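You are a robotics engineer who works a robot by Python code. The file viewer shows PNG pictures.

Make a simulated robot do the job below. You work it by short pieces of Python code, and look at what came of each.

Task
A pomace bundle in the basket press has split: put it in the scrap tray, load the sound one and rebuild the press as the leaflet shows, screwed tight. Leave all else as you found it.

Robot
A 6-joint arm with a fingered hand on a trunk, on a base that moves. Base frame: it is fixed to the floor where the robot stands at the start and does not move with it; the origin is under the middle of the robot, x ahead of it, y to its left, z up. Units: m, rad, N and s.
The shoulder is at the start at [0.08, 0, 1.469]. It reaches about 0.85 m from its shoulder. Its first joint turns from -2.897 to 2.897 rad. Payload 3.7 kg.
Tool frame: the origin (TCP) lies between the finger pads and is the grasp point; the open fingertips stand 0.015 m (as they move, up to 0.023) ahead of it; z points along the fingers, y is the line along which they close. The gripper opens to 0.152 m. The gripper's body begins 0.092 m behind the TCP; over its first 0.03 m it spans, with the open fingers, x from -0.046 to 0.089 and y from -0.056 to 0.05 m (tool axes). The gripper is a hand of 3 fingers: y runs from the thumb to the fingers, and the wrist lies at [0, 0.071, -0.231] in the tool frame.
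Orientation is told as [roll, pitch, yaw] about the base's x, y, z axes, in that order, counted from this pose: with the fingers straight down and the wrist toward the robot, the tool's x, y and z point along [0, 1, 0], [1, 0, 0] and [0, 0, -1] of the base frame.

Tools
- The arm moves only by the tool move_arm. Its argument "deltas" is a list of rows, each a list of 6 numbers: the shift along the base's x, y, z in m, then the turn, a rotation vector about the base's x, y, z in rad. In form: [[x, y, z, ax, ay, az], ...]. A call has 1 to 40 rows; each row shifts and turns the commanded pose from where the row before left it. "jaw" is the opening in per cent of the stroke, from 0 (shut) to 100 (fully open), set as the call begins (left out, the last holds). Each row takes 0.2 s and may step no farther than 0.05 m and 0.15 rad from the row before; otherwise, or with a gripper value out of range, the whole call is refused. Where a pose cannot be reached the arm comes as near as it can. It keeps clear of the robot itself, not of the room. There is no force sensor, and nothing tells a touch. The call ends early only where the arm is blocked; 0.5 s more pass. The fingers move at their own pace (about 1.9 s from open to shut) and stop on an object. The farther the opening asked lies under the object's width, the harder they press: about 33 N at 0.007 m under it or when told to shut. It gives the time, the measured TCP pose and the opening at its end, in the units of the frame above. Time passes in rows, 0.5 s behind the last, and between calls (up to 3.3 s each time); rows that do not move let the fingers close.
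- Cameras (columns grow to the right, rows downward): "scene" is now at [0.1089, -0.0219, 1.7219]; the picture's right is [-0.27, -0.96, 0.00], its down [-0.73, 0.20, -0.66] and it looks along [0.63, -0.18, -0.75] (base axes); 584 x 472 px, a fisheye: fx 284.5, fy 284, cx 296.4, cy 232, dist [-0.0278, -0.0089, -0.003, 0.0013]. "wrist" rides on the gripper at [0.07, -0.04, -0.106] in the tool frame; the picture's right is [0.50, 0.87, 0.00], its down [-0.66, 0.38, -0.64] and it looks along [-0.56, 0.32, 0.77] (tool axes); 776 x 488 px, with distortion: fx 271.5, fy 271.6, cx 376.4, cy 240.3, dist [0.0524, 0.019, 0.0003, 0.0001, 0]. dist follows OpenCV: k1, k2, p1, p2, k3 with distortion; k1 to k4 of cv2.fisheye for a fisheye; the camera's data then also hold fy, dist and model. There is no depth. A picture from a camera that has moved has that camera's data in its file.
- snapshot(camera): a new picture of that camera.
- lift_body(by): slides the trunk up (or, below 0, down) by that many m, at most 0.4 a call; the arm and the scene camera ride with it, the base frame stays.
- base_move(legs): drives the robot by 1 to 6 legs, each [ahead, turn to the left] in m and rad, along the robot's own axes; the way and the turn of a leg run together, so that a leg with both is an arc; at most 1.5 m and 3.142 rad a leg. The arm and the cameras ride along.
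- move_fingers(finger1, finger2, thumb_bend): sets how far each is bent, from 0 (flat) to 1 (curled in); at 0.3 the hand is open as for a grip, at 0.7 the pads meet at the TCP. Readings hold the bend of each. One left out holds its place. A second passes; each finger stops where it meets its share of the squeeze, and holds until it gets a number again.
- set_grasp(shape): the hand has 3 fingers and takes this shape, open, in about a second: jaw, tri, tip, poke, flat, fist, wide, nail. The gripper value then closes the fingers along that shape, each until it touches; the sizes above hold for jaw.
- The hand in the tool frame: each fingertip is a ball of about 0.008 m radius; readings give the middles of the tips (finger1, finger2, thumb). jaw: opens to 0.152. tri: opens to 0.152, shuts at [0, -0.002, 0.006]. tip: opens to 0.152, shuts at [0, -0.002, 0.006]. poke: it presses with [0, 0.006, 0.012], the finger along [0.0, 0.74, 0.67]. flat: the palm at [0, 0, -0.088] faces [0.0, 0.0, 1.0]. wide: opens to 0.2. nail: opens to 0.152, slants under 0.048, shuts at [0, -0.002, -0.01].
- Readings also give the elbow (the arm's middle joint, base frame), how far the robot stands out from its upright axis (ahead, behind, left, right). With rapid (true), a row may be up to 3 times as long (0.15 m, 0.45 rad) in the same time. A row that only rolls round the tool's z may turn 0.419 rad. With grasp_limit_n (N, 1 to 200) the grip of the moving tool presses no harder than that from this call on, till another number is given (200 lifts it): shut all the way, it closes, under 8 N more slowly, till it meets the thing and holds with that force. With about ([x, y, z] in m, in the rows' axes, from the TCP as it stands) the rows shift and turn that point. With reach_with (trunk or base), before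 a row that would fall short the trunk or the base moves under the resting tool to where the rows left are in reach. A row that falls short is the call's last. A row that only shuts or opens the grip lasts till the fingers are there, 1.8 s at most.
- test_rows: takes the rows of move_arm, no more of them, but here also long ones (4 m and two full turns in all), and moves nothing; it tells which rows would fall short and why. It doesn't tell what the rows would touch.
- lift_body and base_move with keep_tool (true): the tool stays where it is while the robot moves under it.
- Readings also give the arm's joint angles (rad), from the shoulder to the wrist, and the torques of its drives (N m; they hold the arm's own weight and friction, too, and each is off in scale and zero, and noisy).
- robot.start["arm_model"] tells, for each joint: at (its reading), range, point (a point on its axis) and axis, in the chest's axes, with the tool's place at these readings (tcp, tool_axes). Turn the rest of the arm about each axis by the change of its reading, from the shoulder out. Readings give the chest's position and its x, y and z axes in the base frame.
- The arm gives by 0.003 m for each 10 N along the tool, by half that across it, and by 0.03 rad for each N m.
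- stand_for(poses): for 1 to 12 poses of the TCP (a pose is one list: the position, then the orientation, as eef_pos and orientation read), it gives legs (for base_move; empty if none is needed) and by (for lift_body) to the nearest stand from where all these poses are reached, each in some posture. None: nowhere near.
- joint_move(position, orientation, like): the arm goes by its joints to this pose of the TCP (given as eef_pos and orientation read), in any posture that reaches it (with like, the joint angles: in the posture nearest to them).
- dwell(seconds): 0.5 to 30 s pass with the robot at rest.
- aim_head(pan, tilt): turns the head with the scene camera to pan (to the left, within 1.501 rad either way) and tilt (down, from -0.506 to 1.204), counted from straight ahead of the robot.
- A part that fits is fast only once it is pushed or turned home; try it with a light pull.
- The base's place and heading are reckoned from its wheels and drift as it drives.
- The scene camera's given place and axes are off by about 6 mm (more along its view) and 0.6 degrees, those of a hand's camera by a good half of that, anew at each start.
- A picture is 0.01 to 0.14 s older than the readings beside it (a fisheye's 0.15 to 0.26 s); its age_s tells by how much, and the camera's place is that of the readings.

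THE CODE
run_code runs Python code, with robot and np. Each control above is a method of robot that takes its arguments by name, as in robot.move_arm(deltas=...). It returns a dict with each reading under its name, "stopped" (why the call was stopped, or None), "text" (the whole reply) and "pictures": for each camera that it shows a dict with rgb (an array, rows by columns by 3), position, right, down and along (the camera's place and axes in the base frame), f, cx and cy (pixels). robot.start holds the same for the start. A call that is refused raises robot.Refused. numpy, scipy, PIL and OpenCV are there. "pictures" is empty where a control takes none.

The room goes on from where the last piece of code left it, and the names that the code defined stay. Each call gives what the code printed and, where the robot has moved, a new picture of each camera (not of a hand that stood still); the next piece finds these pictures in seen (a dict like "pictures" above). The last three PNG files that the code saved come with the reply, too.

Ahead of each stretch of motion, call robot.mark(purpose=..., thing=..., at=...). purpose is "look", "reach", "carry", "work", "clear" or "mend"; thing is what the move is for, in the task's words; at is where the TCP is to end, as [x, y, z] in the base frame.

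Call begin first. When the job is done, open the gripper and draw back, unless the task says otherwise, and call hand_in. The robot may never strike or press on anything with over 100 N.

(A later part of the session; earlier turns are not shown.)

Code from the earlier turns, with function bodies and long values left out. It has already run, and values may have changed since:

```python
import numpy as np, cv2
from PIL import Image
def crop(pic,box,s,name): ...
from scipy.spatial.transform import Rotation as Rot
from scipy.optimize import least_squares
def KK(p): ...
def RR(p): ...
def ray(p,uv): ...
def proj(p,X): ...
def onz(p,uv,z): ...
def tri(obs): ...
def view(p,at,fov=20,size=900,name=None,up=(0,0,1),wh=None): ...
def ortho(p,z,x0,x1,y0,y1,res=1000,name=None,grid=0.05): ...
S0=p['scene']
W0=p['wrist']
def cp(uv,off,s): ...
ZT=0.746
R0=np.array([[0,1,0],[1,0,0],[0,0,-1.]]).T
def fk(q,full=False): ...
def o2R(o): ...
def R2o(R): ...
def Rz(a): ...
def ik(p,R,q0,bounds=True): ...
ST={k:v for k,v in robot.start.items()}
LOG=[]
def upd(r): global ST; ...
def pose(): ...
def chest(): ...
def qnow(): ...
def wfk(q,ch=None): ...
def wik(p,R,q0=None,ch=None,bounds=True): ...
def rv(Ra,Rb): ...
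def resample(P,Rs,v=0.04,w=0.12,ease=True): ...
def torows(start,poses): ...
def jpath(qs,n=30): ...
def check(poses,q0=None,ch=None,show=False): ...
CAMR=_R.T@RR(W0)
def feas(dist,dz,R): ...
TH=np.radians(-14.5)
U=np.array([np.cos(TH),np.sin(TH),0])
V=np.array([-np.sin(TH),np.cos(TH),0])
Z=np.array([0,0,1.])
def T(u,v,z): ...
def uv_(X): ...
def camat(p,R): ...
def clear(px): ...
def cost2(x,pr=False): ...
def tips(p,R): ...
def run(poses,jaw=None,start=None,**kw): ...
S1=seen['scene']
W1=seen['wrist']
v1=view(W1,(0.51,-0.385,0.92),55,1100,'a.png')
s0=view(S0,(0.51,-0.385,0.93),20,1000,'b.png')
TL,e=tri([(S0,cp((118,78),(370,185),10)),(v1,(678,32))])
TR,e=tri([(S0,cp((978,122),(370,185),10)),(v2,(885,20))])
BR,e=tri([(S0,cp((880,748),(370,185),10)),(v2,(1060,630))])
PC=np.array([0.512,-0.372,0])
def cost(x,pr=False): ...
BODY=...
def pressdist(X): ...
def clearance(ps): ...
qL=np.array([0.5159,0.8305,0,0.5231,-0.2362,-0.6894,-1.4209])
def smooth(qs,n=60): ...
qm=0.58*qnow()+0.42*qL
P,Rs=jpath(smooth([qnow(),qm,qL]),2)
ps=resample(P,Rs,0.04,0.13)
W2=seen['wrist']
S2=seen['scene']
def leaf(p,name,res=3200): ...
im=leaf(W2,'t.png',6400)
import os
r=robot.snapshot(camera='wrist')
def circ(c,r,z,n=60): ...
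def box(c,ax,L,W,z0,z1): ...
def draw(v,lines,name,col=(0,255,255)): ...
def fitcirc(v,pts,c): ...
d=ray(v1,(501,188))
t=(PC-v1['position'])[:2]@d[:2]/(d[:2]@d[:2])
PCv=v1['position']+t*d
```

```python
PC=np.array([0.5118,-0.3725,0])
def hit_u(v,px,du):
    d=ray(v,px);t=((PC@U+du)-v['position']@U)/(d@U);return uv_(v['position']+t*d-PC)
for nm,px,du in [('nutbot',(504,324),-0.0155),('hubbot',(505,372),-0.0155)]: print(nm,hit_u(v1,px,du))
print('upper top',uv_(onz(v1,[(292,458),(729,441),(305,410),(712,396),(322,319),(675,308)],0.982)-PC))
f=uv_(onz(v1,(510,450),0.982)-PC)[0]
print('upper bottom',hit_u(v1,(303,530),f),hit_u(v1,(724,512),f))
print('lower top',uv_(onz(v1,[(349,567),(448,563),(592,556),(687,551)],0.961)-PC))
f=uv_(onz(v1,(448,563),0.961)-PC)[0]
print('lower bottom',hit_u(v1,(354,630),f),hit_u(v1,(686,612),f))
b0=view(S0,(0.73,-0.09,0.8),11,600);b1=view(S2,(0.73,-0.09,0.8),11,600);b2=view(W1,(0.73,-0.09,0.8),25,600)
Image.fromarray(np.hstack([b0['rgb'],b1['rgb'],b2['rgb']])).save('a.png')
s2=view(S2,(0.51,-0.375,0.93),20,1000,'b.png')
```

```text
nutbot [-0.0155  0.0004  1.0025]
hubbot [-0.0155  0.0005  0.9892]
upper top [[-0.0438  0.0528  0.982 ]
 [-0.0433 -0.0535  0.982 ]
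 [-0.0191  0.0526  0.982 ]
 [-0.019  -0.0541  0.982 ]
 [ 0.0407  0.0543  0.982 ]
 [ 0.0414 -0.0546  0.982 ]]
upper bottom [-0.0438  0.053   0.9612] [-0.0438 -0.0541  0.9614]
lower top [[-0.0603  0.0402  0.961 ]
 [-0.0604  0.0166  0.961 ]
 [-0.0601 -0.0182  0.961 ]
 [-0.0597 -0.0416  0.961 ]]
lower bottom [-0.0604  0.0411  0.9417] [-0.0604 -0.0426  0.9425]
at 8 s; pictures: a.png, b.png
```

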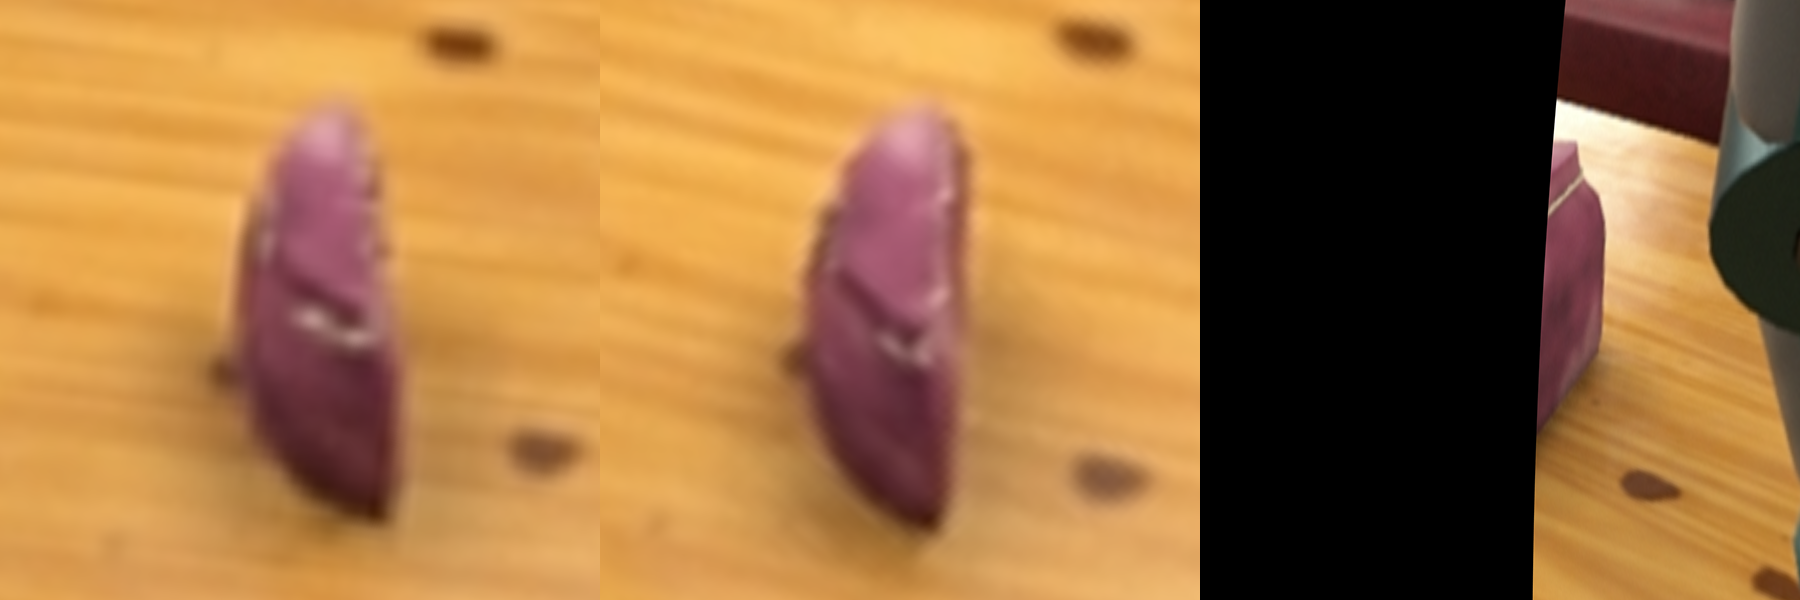

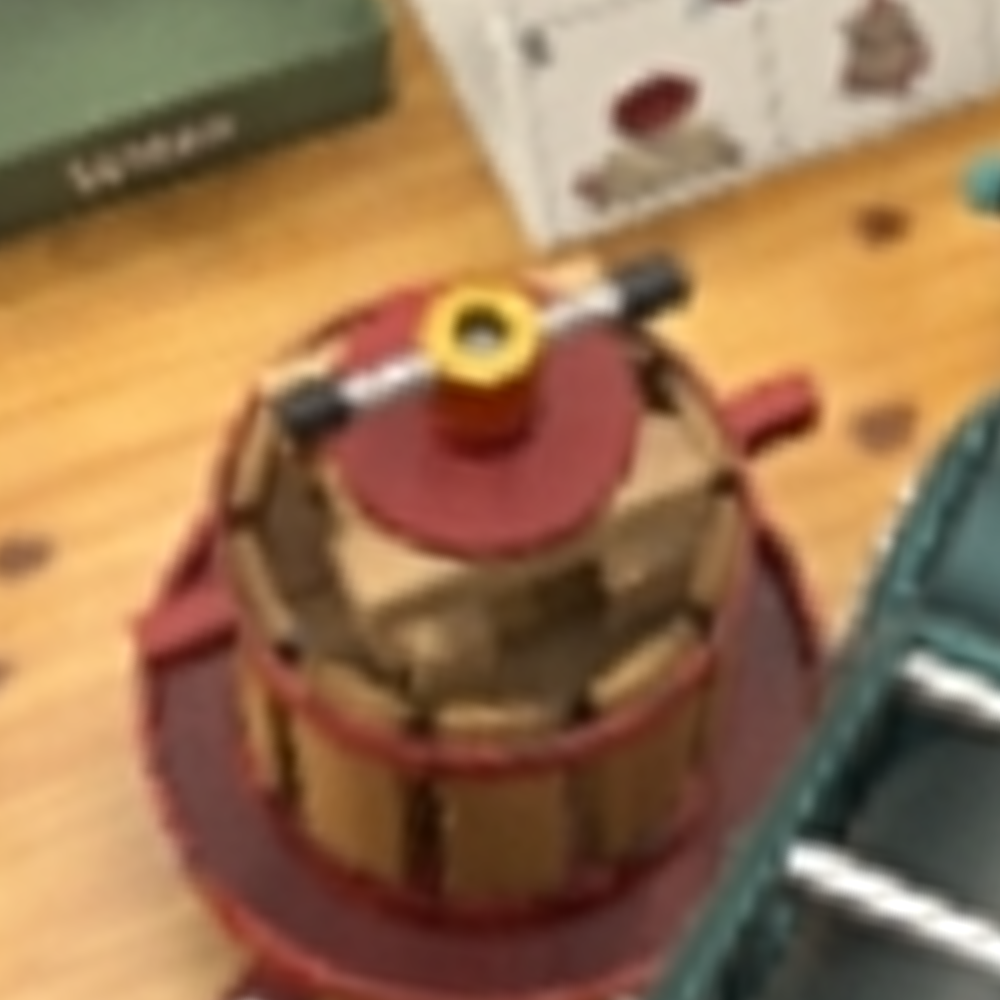

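```python
CT=camat(np.zeros(3),np.eye(3))   # wrist camera in the tool frame
def fingerprof(px,ang):
    e=np.array([np.cos(ang),np.sin(ang),0]);n=np.cross(Z,e)
    d=np.atleast_2d(ray(CT,px));t=-(CT['position']@n)/(d@n);X=CT['position']+d*t[:,None]
    return np.c_[X@e,X[:,2]]
print('inner',fingerprof([(560,108),(535,140),(553,175),(553,240),(540,300),(520,400),(508,440)],np.radians(30)))
print('outer',fingerprof([(580,104),(622,130),(635,180),(670,215),(668,300),(668,420),(668,480)],np.radians(30)))
print('joints',fingerprof([(580,143),(608,218),(570,430)],np.radians(30)))
print(proj(CT,ST['fingertips']))
# plane view of finger 1
e=np.array([np.cos(np.radians(30)),0.5,0]);a,b=np.meshgrid(np.arange(0.0,0.14,1/6000),np.arange(-0.12,0.03,1/6000))
X=a[...,None]*e+b[...,None]*Z;m=proj(CT,X.reshape(-1,3)).reshape(*a.shape,2).astype(np.float32)
im=cv2.remap(W0['rgb'],m[...,0],m[...,1],cv2.INTER_CUBIC)
for i in range(0,900,60): cv2.line(im,(0,i),(840,i),(255,255,0),1);cv2.line(im,(i,0),(i,900),(255,255,0),1)
Image.fromarray(im).save('a.png')
_=view(S1,(0.37,-0.36,1.15),32,900,'b.png')
_=view(S0,(0.35,0.04,0.92),28,900,'c.png')
```

```text
inner [[ 0.0916  0.0233]
 [ 0.0762  0.0086]
 [ 0.0712 -0.0176]
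 [ 0.0589 -0.0452]
 [ 0.0481 -0.0622]
 [ 0.035  -0.0827]
 [ 0.0301 -0.0887]]
outer [[ 0.0965  0.0186]
 [ 0.0943 -0.0098]
 [ 0.0837 -0.034 ]
 [ 0.0811 -0.0492]
 [ 0.0678 -0.0691]
 [ 0.0548 -0.0878]
 [ 0.0498 -0.0945]]
joints [[ 0.0844 -0.0067]
 [ 0.0723 -0.044 ]
 [ 0.0411 -0.0882]]
[[562.4736 129.4151]
 [374.5745 317.2456]
 [192.6388 132.5344]]
at 8 s; pictures: a.png, b.png, c.png
```

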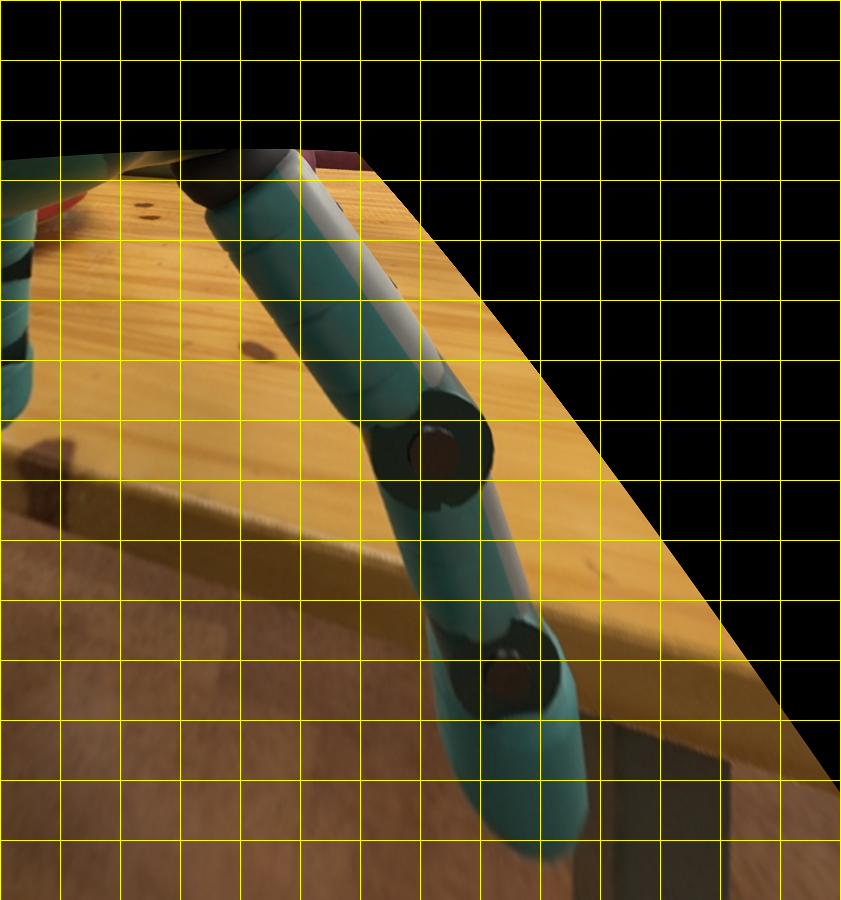

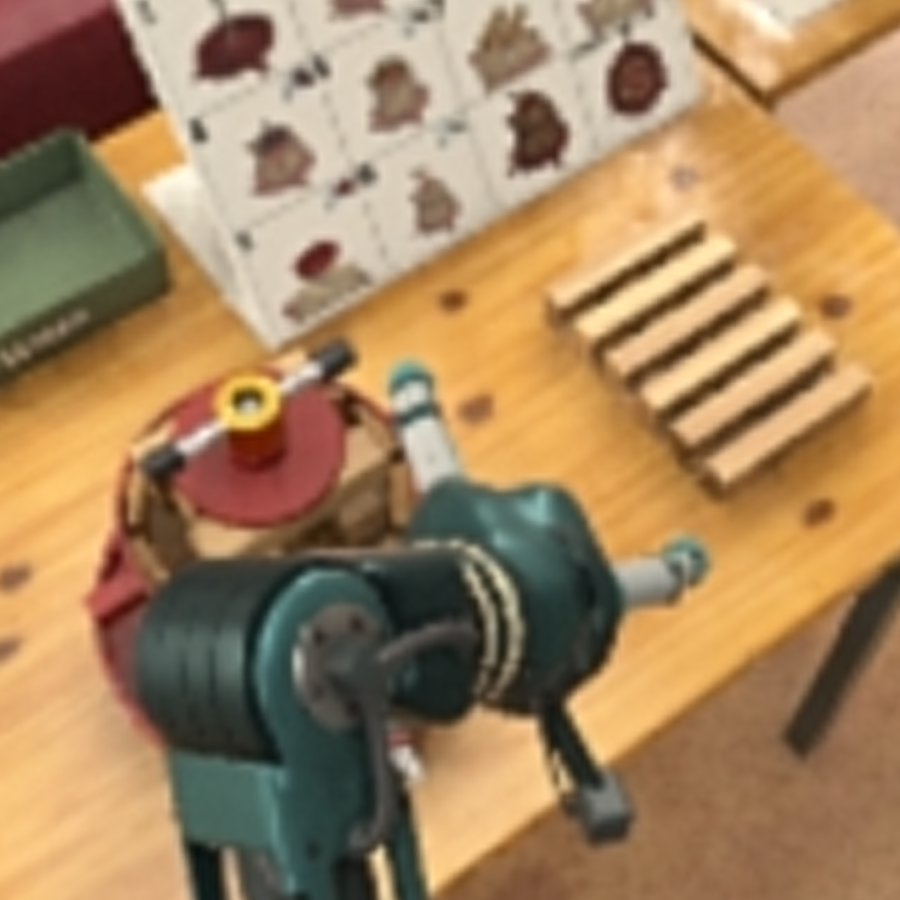

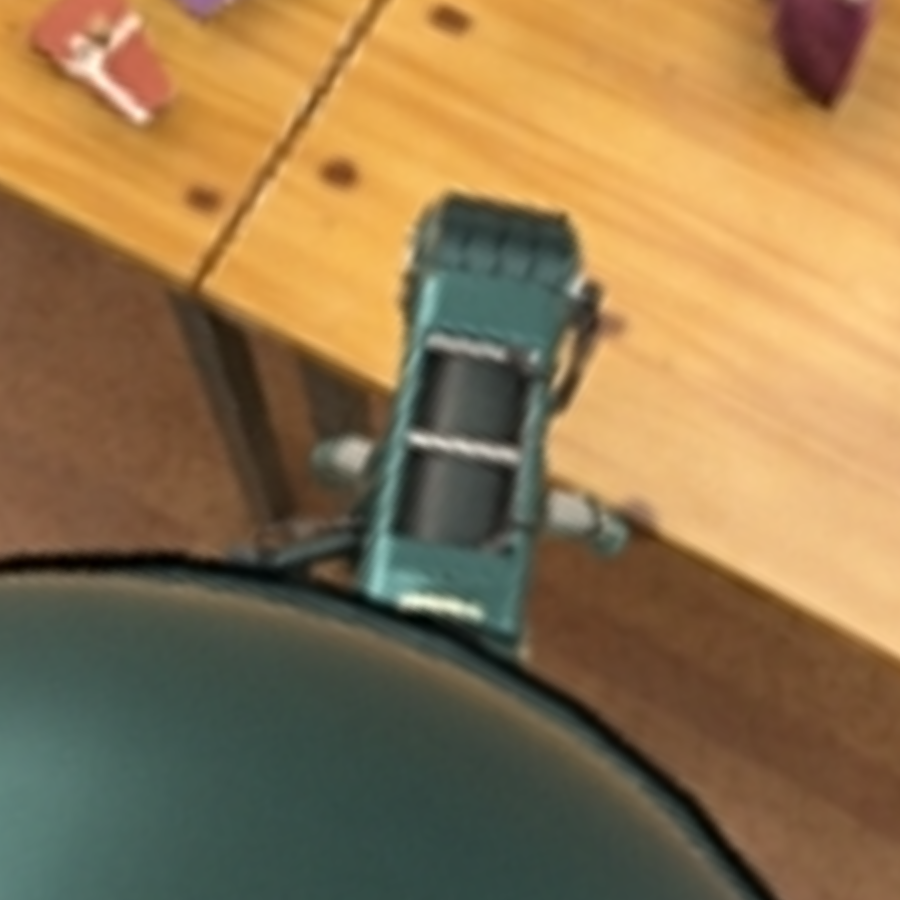

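```python
THUMB=np.array([0.0002,-0.083,0.006])
def ori(yaw_tab,tilt=0,side=0):
    "yaw of tool y in the table frame (deg); tilt>0 lowers the thumb"
    return Rz(np.radians(yaw_tab)+TH)@R0@Rot.from_rotvec([-np.radians(tilt),0,0]).as_matrix()@Rot.from_rotvec([0,np.radians(side),0]).as_matrix()
R=ori(95,22);print('thumb z rel',(R@THUMB)[2],(R@np.array([.073,.042,.006]))[2])
def pol(r,a,z): return PC+r*(np.cos(np.radians(a))*U+np.sin(np.radians(a))*V)+z*Z
qs=np.array([0,0.6,0,1.4,-0.5,-1.7,-2.0])
for yaw,tilt in [(95,22),(110,22),(120,22),(120,25)]:
    R=ori(yaw,tilt)
    for z in (1.012,1.035,1.08):
        ps=[(pol(0.054,a,z)-R@THUMB,R) for a in range(0,360,30)]
        print(yaw,tilt,z,check(ps,qs))
```

```text
thumb z rel -0.03665545038092142 0.010170373796067578
95 22 1.012 (array([ 0.0106,  0.6735,  0.    ,  1.2791, -0.2909, -1.8037, -2.1046]), np.float64(0.008631197648815528), np.float64(4.440892098500626e-16))
95 22 1.035 (array([ 0.0106,  0.6949,  0.    ,  1.3279, -0.2965, -1.8709, -2.1256]), np.float64(0.02389537605953109), np.float64(4.440892098500626e-16))
95 22 1.08 (array([ 0.0106,  0.7491,  0.    ,  1.4018, -0.311 , -1.9931, -2.1665]), np.float64(0.05301919263618785), np.float64(4.440892098500626e-16))
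110 22 1.012 (array([ 0.0263,  0.636 ,  0.    ,  1.3514, -0.2389, -1.7699, -2.3664]), np.float64(2.7377166473408245e-06), np.float64(0.005689731234626461))
110 22 1.035 (array([ 0.0263,  0.6591,  0.    ,  1.3984, -0.2429, -1.8381, -2.3836]), np.float64(0.014744534219712866), np.float64(4.440892098500626e-16))
110 22 1.08 (array([ 0.0263,  0.7162,  0.    ,  1.4701, -0.2538, -1.9629, -2.417 ]), np.float64(0.045179390984131346), np.float64(4.440892098500626e-16))
120 22 1.012 (array([ 0.0405,  0.6161,  0.    ,  1.3892, -0.1938, -1.7505, -2.5412]), np.float64(1.1457608366222079e-06), np.float64(0.03194980172507211))
120 22 1.035 (array([ 0.0405,  0.6401,  0.    ,  1.4355, -0.1968, -1.8194, -2.5552]), np.float64(0.009598574794589435), np.float64(4.440892098500626e-16))
120 22 1.08 (array([ 0.0405,  0.6988,  0.    ,  1.5062, -0.2052, -1.9462, -2.5823]), np.float64(0.04085995118978384), np.float64(4.440892098500626e-16))
120 25 1.012 (array([ 0.0587,  0.6543,  0.    ,  1.3258, -0.1587, -1.7661, -2.5478]), np.float64(9.870615644985751e-06), np.float64(0.0019862663478491527))
120 25 1.035 (array([ 0.0587,  0.6772,  0.    ,  1.3728, -0.1613, -1.835 , -2.5592]), np.float64(0.016181970977906975), np.float64(4.440892098500626e-16))
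120 25 1.08 (array([ 0.0587,  0.7339,  0.    ,  1.4439, -0.1684, -1.9611, -2.5814]), np.float64(0.04782401306067816), np.float64(4.440892098500626e-16))
at 8 s; pictures: none, as the robot has not moved
```

```python
for yaw in (105,115,125,135):
    R=ori(yaw,0)
    for z in (1.012,1.035,1.06):
        ps=[(pol(0.054,a,z)-R@THUMB,R) for a in range(0,360,30)]
        q,e,m=check(ps,qs);print(yaw,z,np.round(q,2),round(e,4),round(m,3))
```

```text
105 1.012 [-0.17  0.46  0.    1.52 -0.62 -1.62 -2.16] 0.0 0.194
105 1.035 [-0.17  0.48  0.    1.57 -0.62 -1.68 -2.2 ] 0.0 0.131
105 1.06 [-0.17  0.51  0.    1.62 -0.63 -1.74 -2.25] 0.0 0.064
115 1.012 [-0.13  0.39  0.    1.63 -0.54 -1.55 -2.34] 0.0 0.277
115 1.035 [-0.13  0.42  0.    1.68 -0.54 -1.62 -2.38] 0.0 0.207
115 1.06 [-0.13  0.45  0.    1.73 -0.54 -1.69 -2.42] 0.0 0.133
125 1.012 [-0.09  0.34  0.    1.71 -0.43 -1.49 -2.53] 0.0 0.345
125 1.035 [-0.09  0.36  0.    1.77 -0.43 -1.56 -2.56] 0.0 0.282
125 1.06 [-0.09  0.4   0.    1.82 -0.43 -1.64 -2.6 ] 0.0 0.199
135 1.012 [-0.03  0.3   0.    1.78 -0.3  -1.44 -2.73] 0.0 0.142
135 1.035 [-0.03  0.32  0.    1.83 -0.29 -1.51 -2.76] 0.0 0.123
135 1.06 [-0.03  0.36  0.    1.88 -0.29 -1.6  -2.78] 0.0 0.103
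at 8 s; pictures: none, as the robot has not moved
```

```python
RC=ori(120,0)
pA=pol(0.054,-125,1.07)-RC@THUMB
qB,e=wik(pA,RC,qs);print(qB,e)
qm=0.45*qnow()+0.55*qB;qm[0]=0.42;qm[1]+=0.1
P,Rs=jpath(smooth([qnow(),qm,qB]),2)
ps=resample(P,Rs,0.04,0.13);ps[-1]=(pA,RC)
print(len(ps),clearance(ps),[round(float(pressdist(p+BODY@R.T).min()),3) for p,R in ps])
print([np.round(uv_(p),2) for p,R in ps])
t=robot.test_rows(deltas=torows(pose(),ps));print(t['text'])
```

```text
[-0.0068  0.2631  0.      2.083  -0.4391 -1.7588 -2.6499] 7.620302536874561e-08
13 hand 0.035 arm 0.106 ikerr 0.0000 [0.092, 0.106, 0.114, 0.116, 0.113, 0.106, 0.085, 0.068, 0.053, 0.048, 0.043, 0.037, 0.035]
[array([ 0.64, -0.51,  1.  ]), array([ 0.63, -0.52,  1.02]), array([ 0.62, -0.51,  1.04]), array([ 0.61, -0.5 ,  1.06]), array([ 0.6 , -0.47,  1.07]), array([ 0.59, -0.44,  1.08]), array([ 0.59, -0.4 ,  1.08]), array([ 0.58, -0.37,  1.08]), array([ 0.57, -0.33,  1.08]), array([ 0.56, -0.29,  1.08]), array([ 0.54, -0.26,  1.08]), array([ 0.53, -0.22,  1.08]), array([ 0.52, -0.2 ,  1.08])]
every row is in reach
fingertips at the last pose, as now bent (base frame): [[0.369, -0.305, 1.07], [0.51, -0.266, 1.07], [0.473, -0.407, 1.07]]
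at 8 s; pictures: scene, wrist
```

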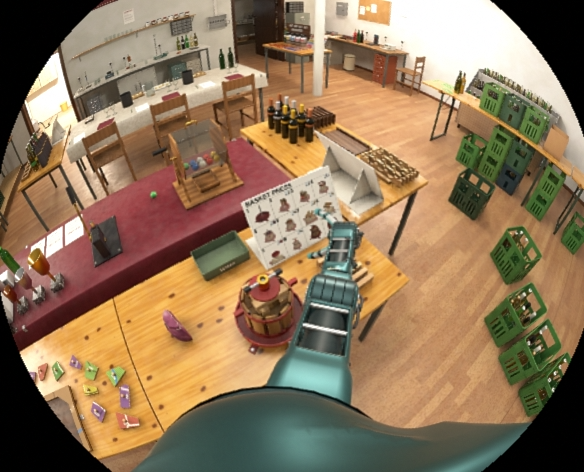

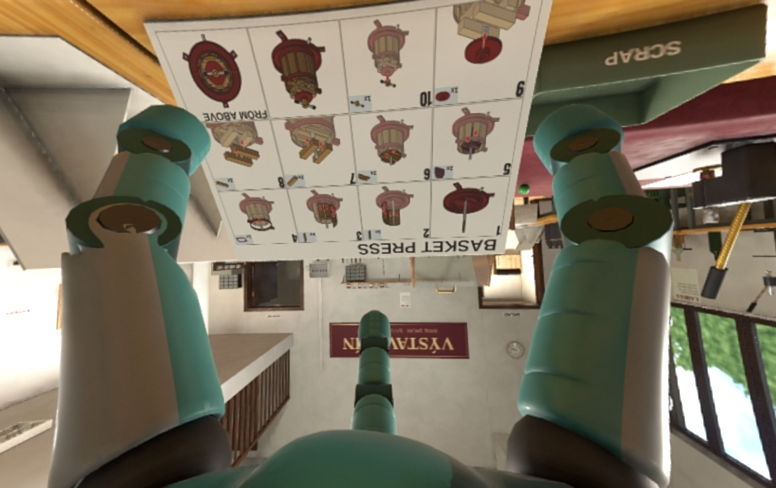

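```python
def snap(c='wrist'): return robot.snapshot(camera=c)['pictures'][c]
robot.mark(purpose='reach',thing='T-handle of the press nut',at=list(map(float,pol(0.054,-125,1.013)-RC@THUMB)))
r=run(ps)
W3=snap()
v3=view(W3,PC+1.0*Z,60,1100,None,up=U)
def model(zn=0,ang=90,parts='npul'):
    L=[]
    d=np.cos(np.radians(ang))*U+np.sin(np.radians(ang))*V
    if 'n' in parts: L+=[circ(PC,0.0155,1.032+zn),np.array([PC+(1.023+zn)*Z-0.063*d,PC+(1.023+zn)*Z+0.063*d])]
    if 'p' in parts: L+=[circ(PC,0.046,0.989),circ(PC,0.0155,0.989)]
    if 'u' in parts:
        for s in(-1,1): L+=box(PC+s*0.03*U,V,0.108,0.024,0.962,0.982)[1:2]
    if 'l' in parts:
        for s in(-1,1): L+=box(PC+s*0.03*V,U,0.12,0.024,0.942,0.962)[1:2]
    L+=[circ(PC,0.0846,0.931)]
    return L
draw(v3,model(),'a.png')
```

```text
t 11.6 at [ 0.4493 -0.3268  1.0766] uv [ 0.5168 -0.2039  1.0766] err [0.0005 0.0007 0.0006] [0.001 0.002 0.001] w 0.1516 q [-0.012, 0.264, 0.0, 2.086, -0.442, -1.765, -2.649] chest z 1.4687
at 12 s; pictures: scene, wrist, a.png
```

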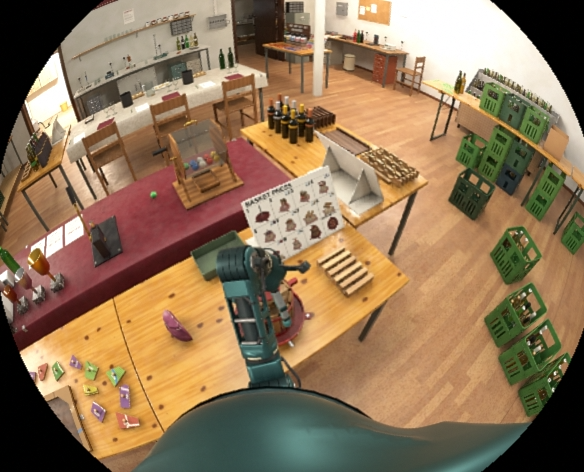

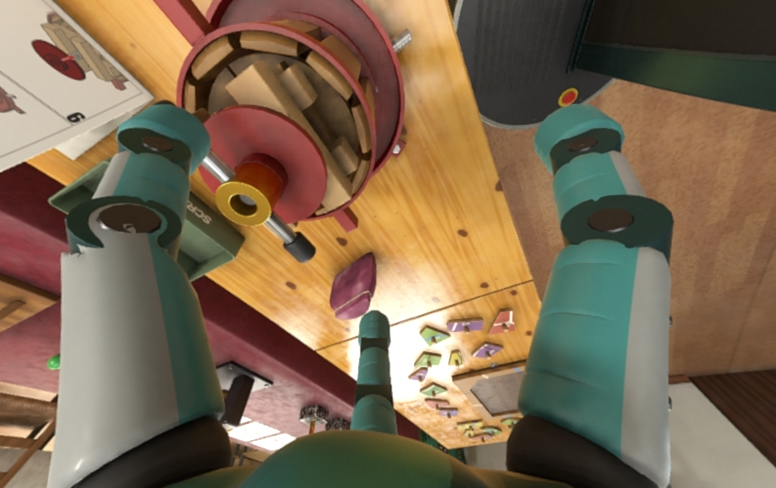

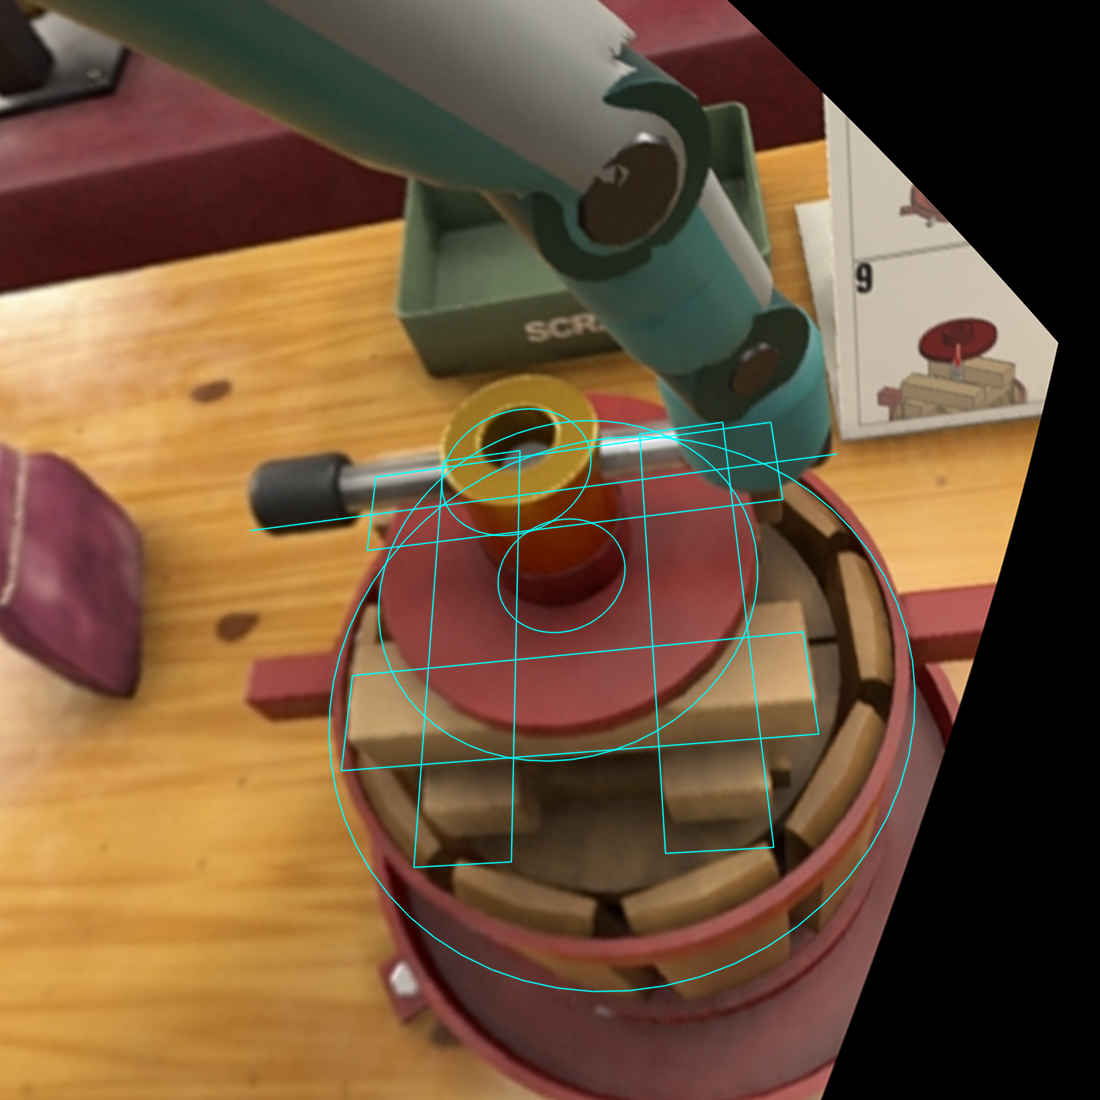

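```python
for nm,a,b in [('nut',(501,188),(519,439)),('Lknob',(297,231),(298,492)),('ubR',(729,441),(811,702)),('ubL',(292,458),(350,737)),('lbRR',(687,551),(771,788)),('lbRL',(592,556),(667,792))]:
    X,e=tri([(v1,a),(v3,b)]);print(nm,X,uv_(X-PC),e)
o1=ortho(W1,ZT,0.3,1.05,-0.95,0.1,1000,'a.png');o3=ortho(W3,ZT,0.3,1.05,-0.75,0.3,1000,'b.png');o2=ortho(S2,ZT,0.3,1.05,-0.85,0.3,1000,'c.png')
```

```text
nut [ 0.5211 -0.3752  1.0293] [ 0.0097 -0.0003  1.0293] [array([-0.8, -0.3]), array([1.1, 0.2])]
Lknob [ 0.5362 -0.3231  1.0192] [0.0112 0.054  1.0192] [array([-3. , -1.7]), array([3.8, 0.8])]
ubR [ 0.4661 -0.4175  0.9764] [-0.033  -0.055   0.9764] [array([-4.7, -0.7]), array([5.6, 1.2])]
ubL [ 0.4954 -0.3108  0.975 ] [-0.0313  0.0556  0.975 ] [array([-1.1, -0.5]), array([1.2, 0.2])]
lbRR [ 0.4586 -0.4045  0.9497] [-0.0435 -0.0443  0.9497] [array([-4.3, -0.8]), array([4.8, 1.1])]
lbRL [ 0.4659 -0.3805  0.9488] [-0.0424 -0.0192  0.9488] [array([-4.5, -1.1]), array([4.9, 1.1])]
at 12 s; pictures: a.png, b.png, c.png
```

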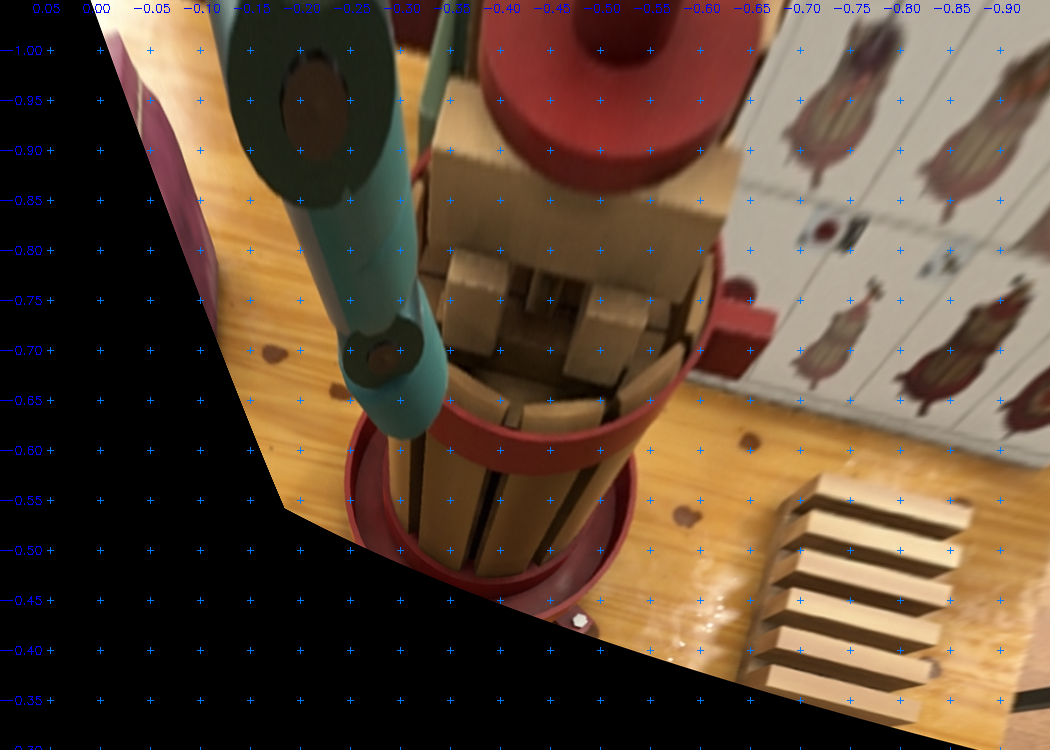

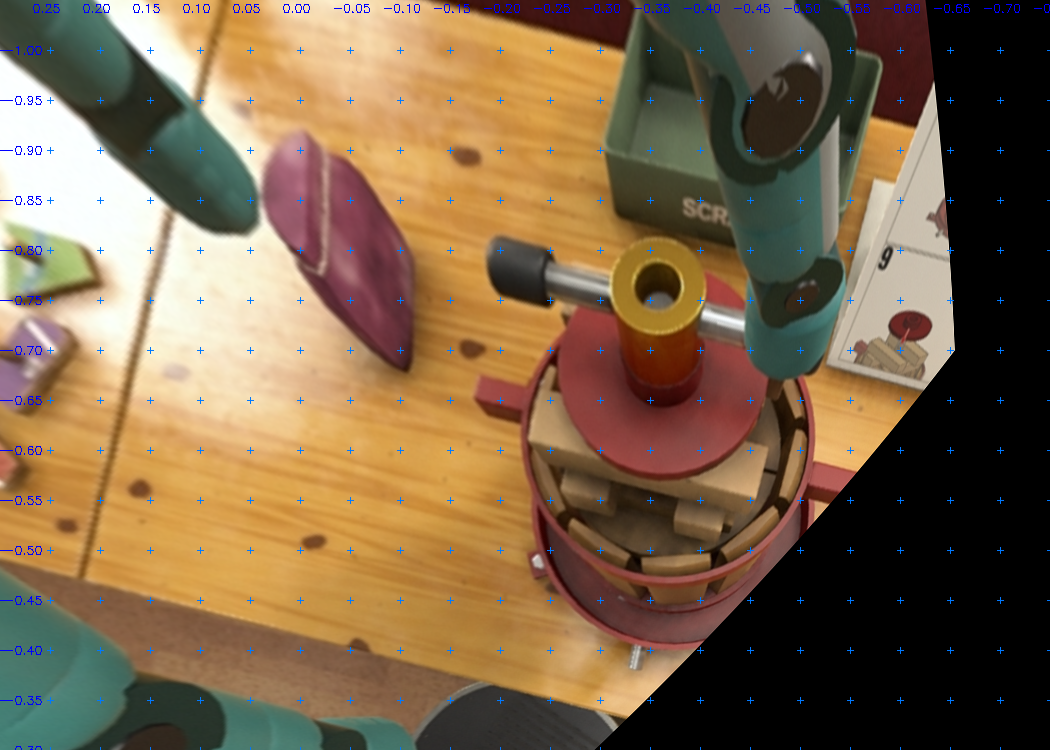

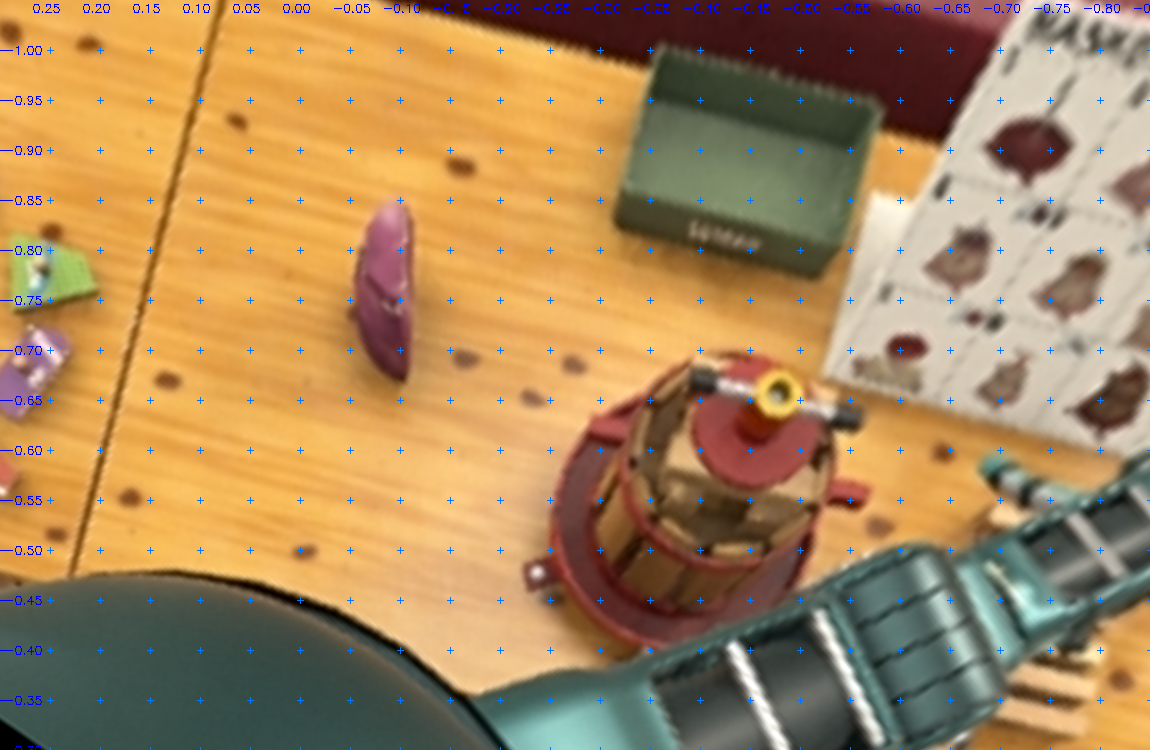

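```python
def tosrc(v,src,px): return proj(src,v['position']+ray(v,px))
def knot(p,X,rad=0.02,z=ZT):
    X=np.array(X[:2],float)
    for it in range(3):
        g=np.arange(-rad,rad+1e-9,0.0005);A,B=np.meshgrid(g,g)
        m=proj(p,np.c_[(X[0]+A).ravel(),(X[1]+B).ravel(),np.full(A.size,z)]).reshape(*A.shape,2).astype(np.float32)
        im=cv2.remap(p['rgb'],m[...,0],m[...,1],cv2.INTER_LINEAR).astype(float)[...,:2].sum(-1)
        bg=np.percentile(im,65);lo=np.percentile(im,3);w=np.clip((bg-im)/(bg-lo)-0.35,0,0.35)*(np.hypot(A,B)<rad)
        X=X+[np.sum(w*A)/w.sum(),np.sum(w*B)/w.sum()]
    return proj(p,[X[0],X[1],z])
OBS={}  # name -> list of (picture, pixel, sigma)
PICS={'W0':W0,'W1':W1,'W2':W2,'W3':W3,'S0':S0,'S2':S2}
def add(n,k,px,s=0.5): OBS.setdefault(n,[]).append((k,np.array(px,float),s))
K2=dict(A=(466,359),B=(532,398),B2=(574,364),E=(461,166),F=(130,497),G=(56,534),H=(304,551),C=(942,453),D=(879,525),J=(167,380),K=(237,121))
KN={n:np.array([1.05-r/1000,0.3-c/1000]) for n,(c,r) in K2.items()}
for n in KN: add(n,'S2',knot(S2,KN[n]),0.3); add(n,'S0',knot(S0,KN[n]+[0,-0.007]),0.3)
for n in 'A C D'.split(): add(n,'W1',knot(W1,KN[n]+[0.008,-0.008]))
for n in 'A E F G H'.split(): add(n,'W3',knot(W3,KN[n]+[0.009,-0.007]))
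for n in 'B B2 H'.split(): add(n,'W0',knot(W0,KN[n]+[0.003,-0.008]))
for nm,a,b in [('nut',(501,188),(519,439)),('Lknob',(297,231),(298,492)),('ubR',(729,441),(811,702)),('ubL',(292,458),(350,737)),('lbRR',(687,551),(771,788)),('lbRL',(592,556),(667,792))]:
    add(nm,'W1',tosrc(v1,W1,a),0.5);add(nm,'W3',tosrc(v3,W3,b),0.5)
add('nut','S2',tosrc(s2,S2,(481,336)),0.3);add('nut','S0',tosrc(s0,S0,(479,320)),0.3)
ims=[]
for c in [(128,218),(608,218),(157,144),(580,143),(374,335)]:
    im=cv2.resize(W3['rgb'][c[1]-25:c[1]+25,c[0]-40:c[0]+40],None,fx=5,fy=5,interpolation=cv2.INTER_CUBIC);im=(255*(im/255.)**0.6).astype(np.uint8);ims.append(im)
Image.fromarray(np.vstack([np.hstack(ims[:2]),np.hstack(ims[2:4]),np.hstack([ims[4],ims[4]])])).save('a.png')
print([r['fingertips'] for r in LOG])
```

```text
[[[0.0737, 0.0423, 0.0064], [-0.0735, 0.0416, 0.0058], [0.0002, -0.083, 0.006]], [[0.0737, 0.0423, 0.0064], [-0.0735, 0.0416, 0.0058], [0.0002, -0.083, 0.006]], [[0.0737, 0.0423, 0.0064], [-0.0735, 0.0416, 0.0058], [0.0002, -0.083, 0.006]], [[0.0737, 0.0423, 0.0064], [-0.0735, 0.0416, 0.0058], [0.0002, -0.083, 0.006]]]
at 12 s; pictures: a.png
```

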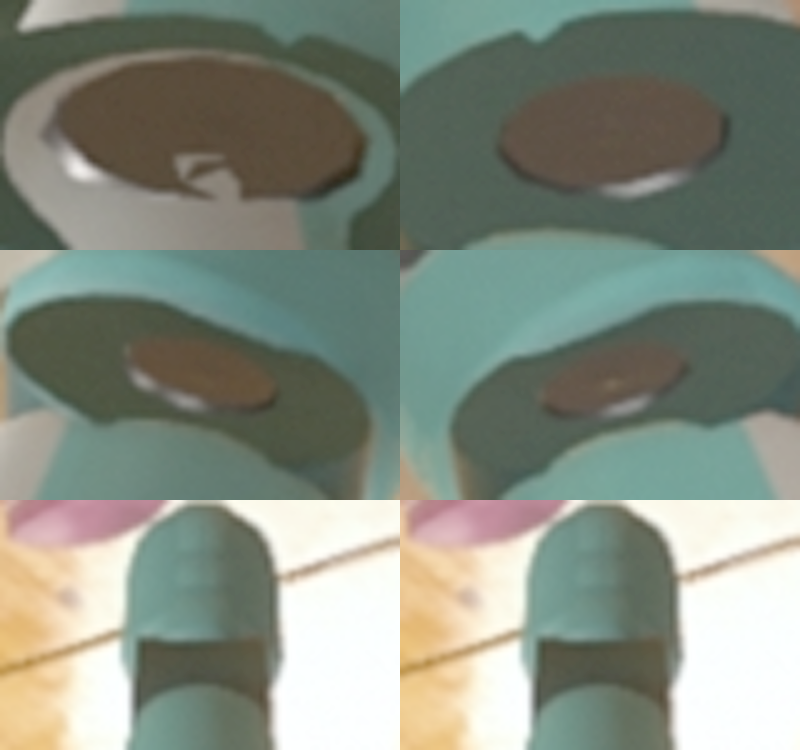

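```python
def corr(p,x,n=None):
    "apply a mounting correction (camera frame shift, turn) and optional world noise"
    R=RR(p);pos=p['position']+R@x[:3];R=R@Rot.from_rotvec(x[3:6]).as_matrix()
    if n is not None: pos=pos+n[:3];R=Rot.from_rotvec(n[3:]).as_matrix()@R
    c=dict(p);c.update(position=pos,right=R[:,0],down=R[:,1],along=R[:,2]);return c
CT=camat(np.zeros(3),np.eye(3))
CT.update(position=np.array([0.0697,-0.0400,-0.1064]))
# camera's nominal place in the tool frame, from several readings
for k,i in (('W1',1),('W2',2),('W3',3)):
    p_,R_=np.array(LOG[i]['eef_pos']),o2R(LOG[i]['orientation']);print(R_.T@(PICS[k]['position']-p_),Rot.from_matrix((R_@CAMR).T@RR(PICS[k])).as_rotvec())
nrm=np.array([np.cos(np.radians(60)),np.sin(np.radians(60)),0]);MIR=np.eye(3)-2*np.outer(nrm,nrm)
FJ=[((128.9,217.7),(610.1,218.9)),((157.1,142.9),(582.7,142.9))]
XW=np.zeros(6);XS=np.zeros(6);PTS={}
def BA(verbose=True):
    global XW,XS,ZT
    names=[n for n in OBS if len(OBS[n])>1];keys=list(PICS)
    X0=[PTS.get(n) if n in PTS else (tri([(PICS[k],px) for k,px,s in OBS[n]])[0] if n not in KN else np.r_[KN[n],ZT]) for n in names]
    def unpack(x):
        return x[:6],x[6:12],x[12:15],x[15],x[16:22].reshape(2,3),x[22:22+6*len(keys)].reshape(-1,6),x[22+6*len(keys):].reshape(-1,3)
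    def f(x,rep=False):
        w,s,od,zt,fj,nz,X=unpack(x);cams={}
        for i,k in enumerate(keys):
            c=corr(PICS[k],w if k[0]=='W' else s,nz[i])
            if k[1:]=='0':
                Q=Rz(od[2]);c.update(position=Q@c['position']+[od[0],od[1],0],right=Q@c['right'],down=Q@c['down'],along=Q@c['along'])
            cams[k]=c
        r=[w/np.r_[[.003]*3,[.006]*3],s/np.r_[[.006]*2,.01,[.01]*3],od/[.005,.005,.015],(nz/np.r_[[.0006]*3,[.002]*3]).ravel()]
        byk={}
        for j,n in enumerate(names):
            for k,px,sg in OBS[n]: byk.setdefault(k,[]).append((j,px,sg))
            if n in KN: r.append([(X[j,2]-zt)/0.0002])
        for k,L in byk.items():
            e=np.atleast_2d(proj(cams[k],X[[a[0] for a in L]]))-np.array([a[1] for a in L])
            r.append((e/np.array([a[2] for a in L])[:,None]).ravel())
            if rep: print(k,'rms px',np.sqrt((e**2).mean()).round(2),'max',names[L[np.abs(e).max(1).argmax()][0]],np.abs(e).max().round(2))
        ct=corr(CT,w)
        for (a,b),J in zip(FJ,fj): r+=[(proj(ct,J)-b)/1.5,(proj(ct,MIR@J)-a)/1.5]
        r.append([(proj(ct,[-0.0732,0.0423,0.006])[0]-373.9)/0.7])
        return np.concatenate([np.ravel(a) for a in r])
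    x0=np.r_[XW,XS,0,0,0,ZT,0.065,0.028,-0.05,0.075,0.035,-0.018,np.zeros(6*len(keys)),np.ravel(X0)]
    s=least_squares(f,x0,x_scale=0.003,loss='soft_l1',f_scale=2,max_nfev=40)
    w,sc,od,zt,fj,nz,X=unpack(s.x);XW,XS,ZT=w,sc,zt
    for n,x in zip(names,X): PTS[n]=x
    C=np.linalg.inv(s.jac.T@s.jac);sd=np.sqrt(np.diag(C))
    if verbose: f(s.x,True);print('XW',w,'+-',sd[:6]);print('XS',sc);print('odo',od,'zt',zt,sd[15]);print('nut',PTS['nut'],sd[22+6*len(keys):].reshape(-1,3)[names.index('nut')])
BA()
```

```text
[ 0.07   -0.0405 -0.1041] [-0.0013 -0.0012 -0.0001]
[ 0.0705 -0.0414 -0.1059] [ 0.0019 -0.0015 -0.0003]
[ 0.0713 -0.0395 -0.105 ] [ 0.0003 -0.0014 -0.0014]
S2 rms px 0.09 max H 0.31
S0 rms px 0.77 max H 3.7
W1 rms px 0.22 max nut 0.46
W3 rms px 0.21 max ubL 0.49
W0 rms px 0.06 max H 0.09
XW [ 0.0014 -0.0011  0.0001  0.0053  0.0002  0.0007] +- [0.0008 0.0021 0.0015 0.0025 0.0034 0.0021]
XS [-0.0001  0.0016  0.0122  0.0061 -0.0033 -0.0027]
odo [-0.0036  0.0004  0.0043] zt 0.7401184536340897 0.0037204331472525704
nut [ 0.5201 -0.3749  1.0268] [0.0012 0.0011 0.0026]
at 12 s; pictures: none, as the robot has not moved
```

```python
PC=np.array([0.5201,-0.3749,0])
def cw(p): return corr(p,XW)
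def cs(p): return corr(p,XS)
def line(way,v=0.04,w=0.12,ease=True):
    P=[];Rs=[]
    for (a,A),(b,B) in zip(way[:-1],way[1:]):
        for t in np.linspace(0,1,8): P.append(a+(b-a)*t);Rs.append(Rot.from_rotvec(t*rv(A,B)).as_matrix()@A)
    return resample(P,Rs,v,w,ease)
ZK=1.008
pk=lambda a,z=ZK,r=0.054:(pol(r,a,z)-RC@THUMB,RC)
ps=line([pose(),pk(-124)],0.025)+[pk(a) for a in (-117,-111,-107,-103,-99)]
tq0=np.array(ST['joint torques'])
robot.mark(purpose='work',thing='press nut: loosen and unscrew',at=list(map(float,ps[-1][0])))
r=run(ps);print(tq0,ST['joint torques'],ST['fingertips'])
W4=snap();v4=view(cw(W4),PC+1.0*Z,70,1000,None,up=U)
def nutm(zn,ang):
    d=np.cos(np.radians(ang))*U+np.sin(np.radians(ang))*V
    return [circ(PC,0.0162,1.027+zn),np.array([PC+(1.018+zn)*Z-0.065*d,PC+(1.018+zn)*Z+0.065*d])]
draw(v4,nutm(0,90)+nutm(0,99),'a.png')
```

```text
t 13.9 at [ 0.4769 -0.3435  1.0137] uv [ 0.5477 -0.2132  1.0137] err [ 0.0003  0.0009 -0.0003] [-0.001 -0.003 -0.001] w 0.1516 q [-0.016, 0.258, 0.0, 1.817, -0.438, -1.515, -2.527] chest z 1.4687
[ 0.44 10.27  0.59  2.91 -0.29  0.44  0.03] [-0.35, 10.23, 0.63, 3.69, -0.41, 0.76, 0.04] [[0.0737, 0.0423, 0.0064], [-0.0735, 0.0416, 0.0058], [0.0002, -0.083, 0.006]]
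at 14 s; pictures: scene, wrist, a.png
```

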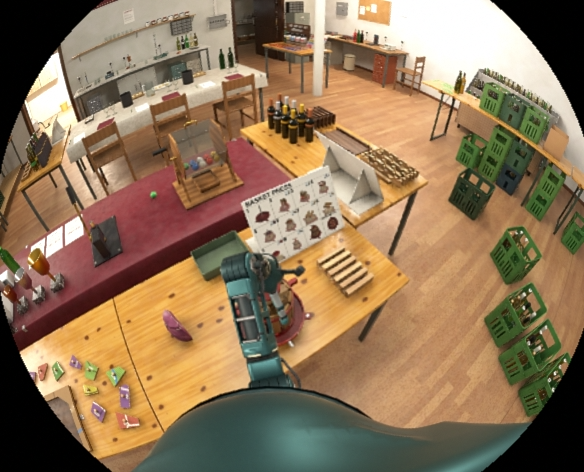

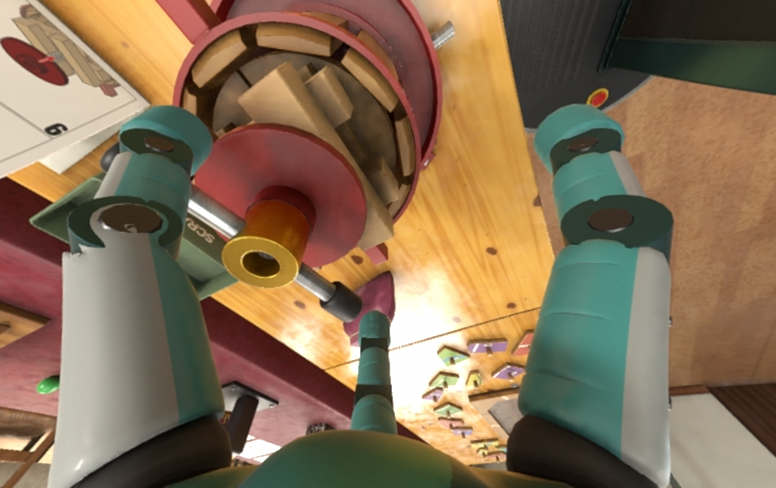

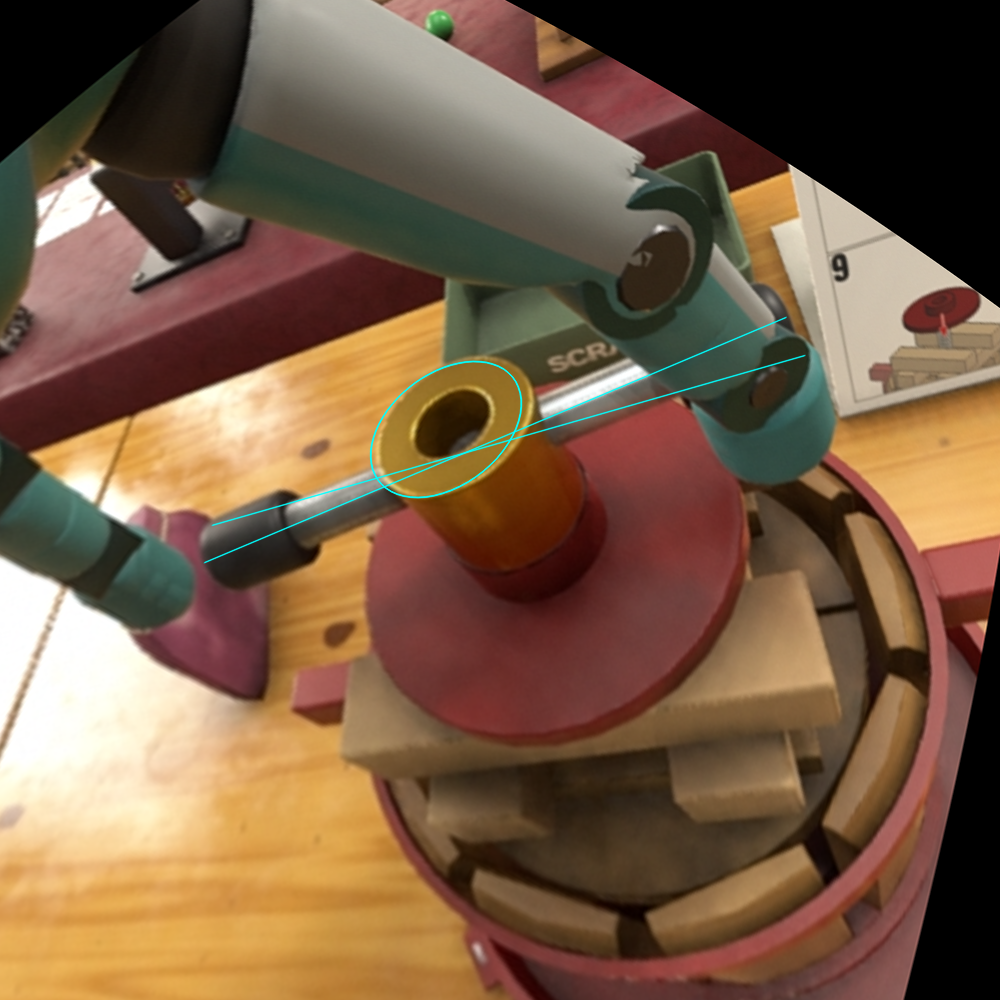

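```python
PICS['W4']=W4
ps=[pk(a) for a in np.arange(-99+15,82,15)]
r=run(ps);print(ST['joint torques'],ST['fingertips'])
W5=snap();PICS['W5']=W5;v5=view(cw(W5),PC+1.0*Z,60,1000,None,up=U)
draw(v5,nutm(0,100),'a.png')
```

```text
t 16.7 at [ 0.5221 -0.2447  1.0143] uv [ 0.5667 -0.1062  1.0143] err [0.0025 0.0006 0.0003] [-0.003 -0.002  0.003] w 0.1516 q [-0.311, 0.255, 0.0, 1.827, -0.578, -1.646, -2.307] chest z 1.4681
[-0.09, 9.62, 0.4, 3.17, -0.53, 0.1, -0.04] [[0.0737, 0.0423, 0.0064], [-0.0735, 0.0416, 0.0058], [0.0, -0.0835, 0.0073]]
at 17 s; pictures: scene, wrist, a.png
```

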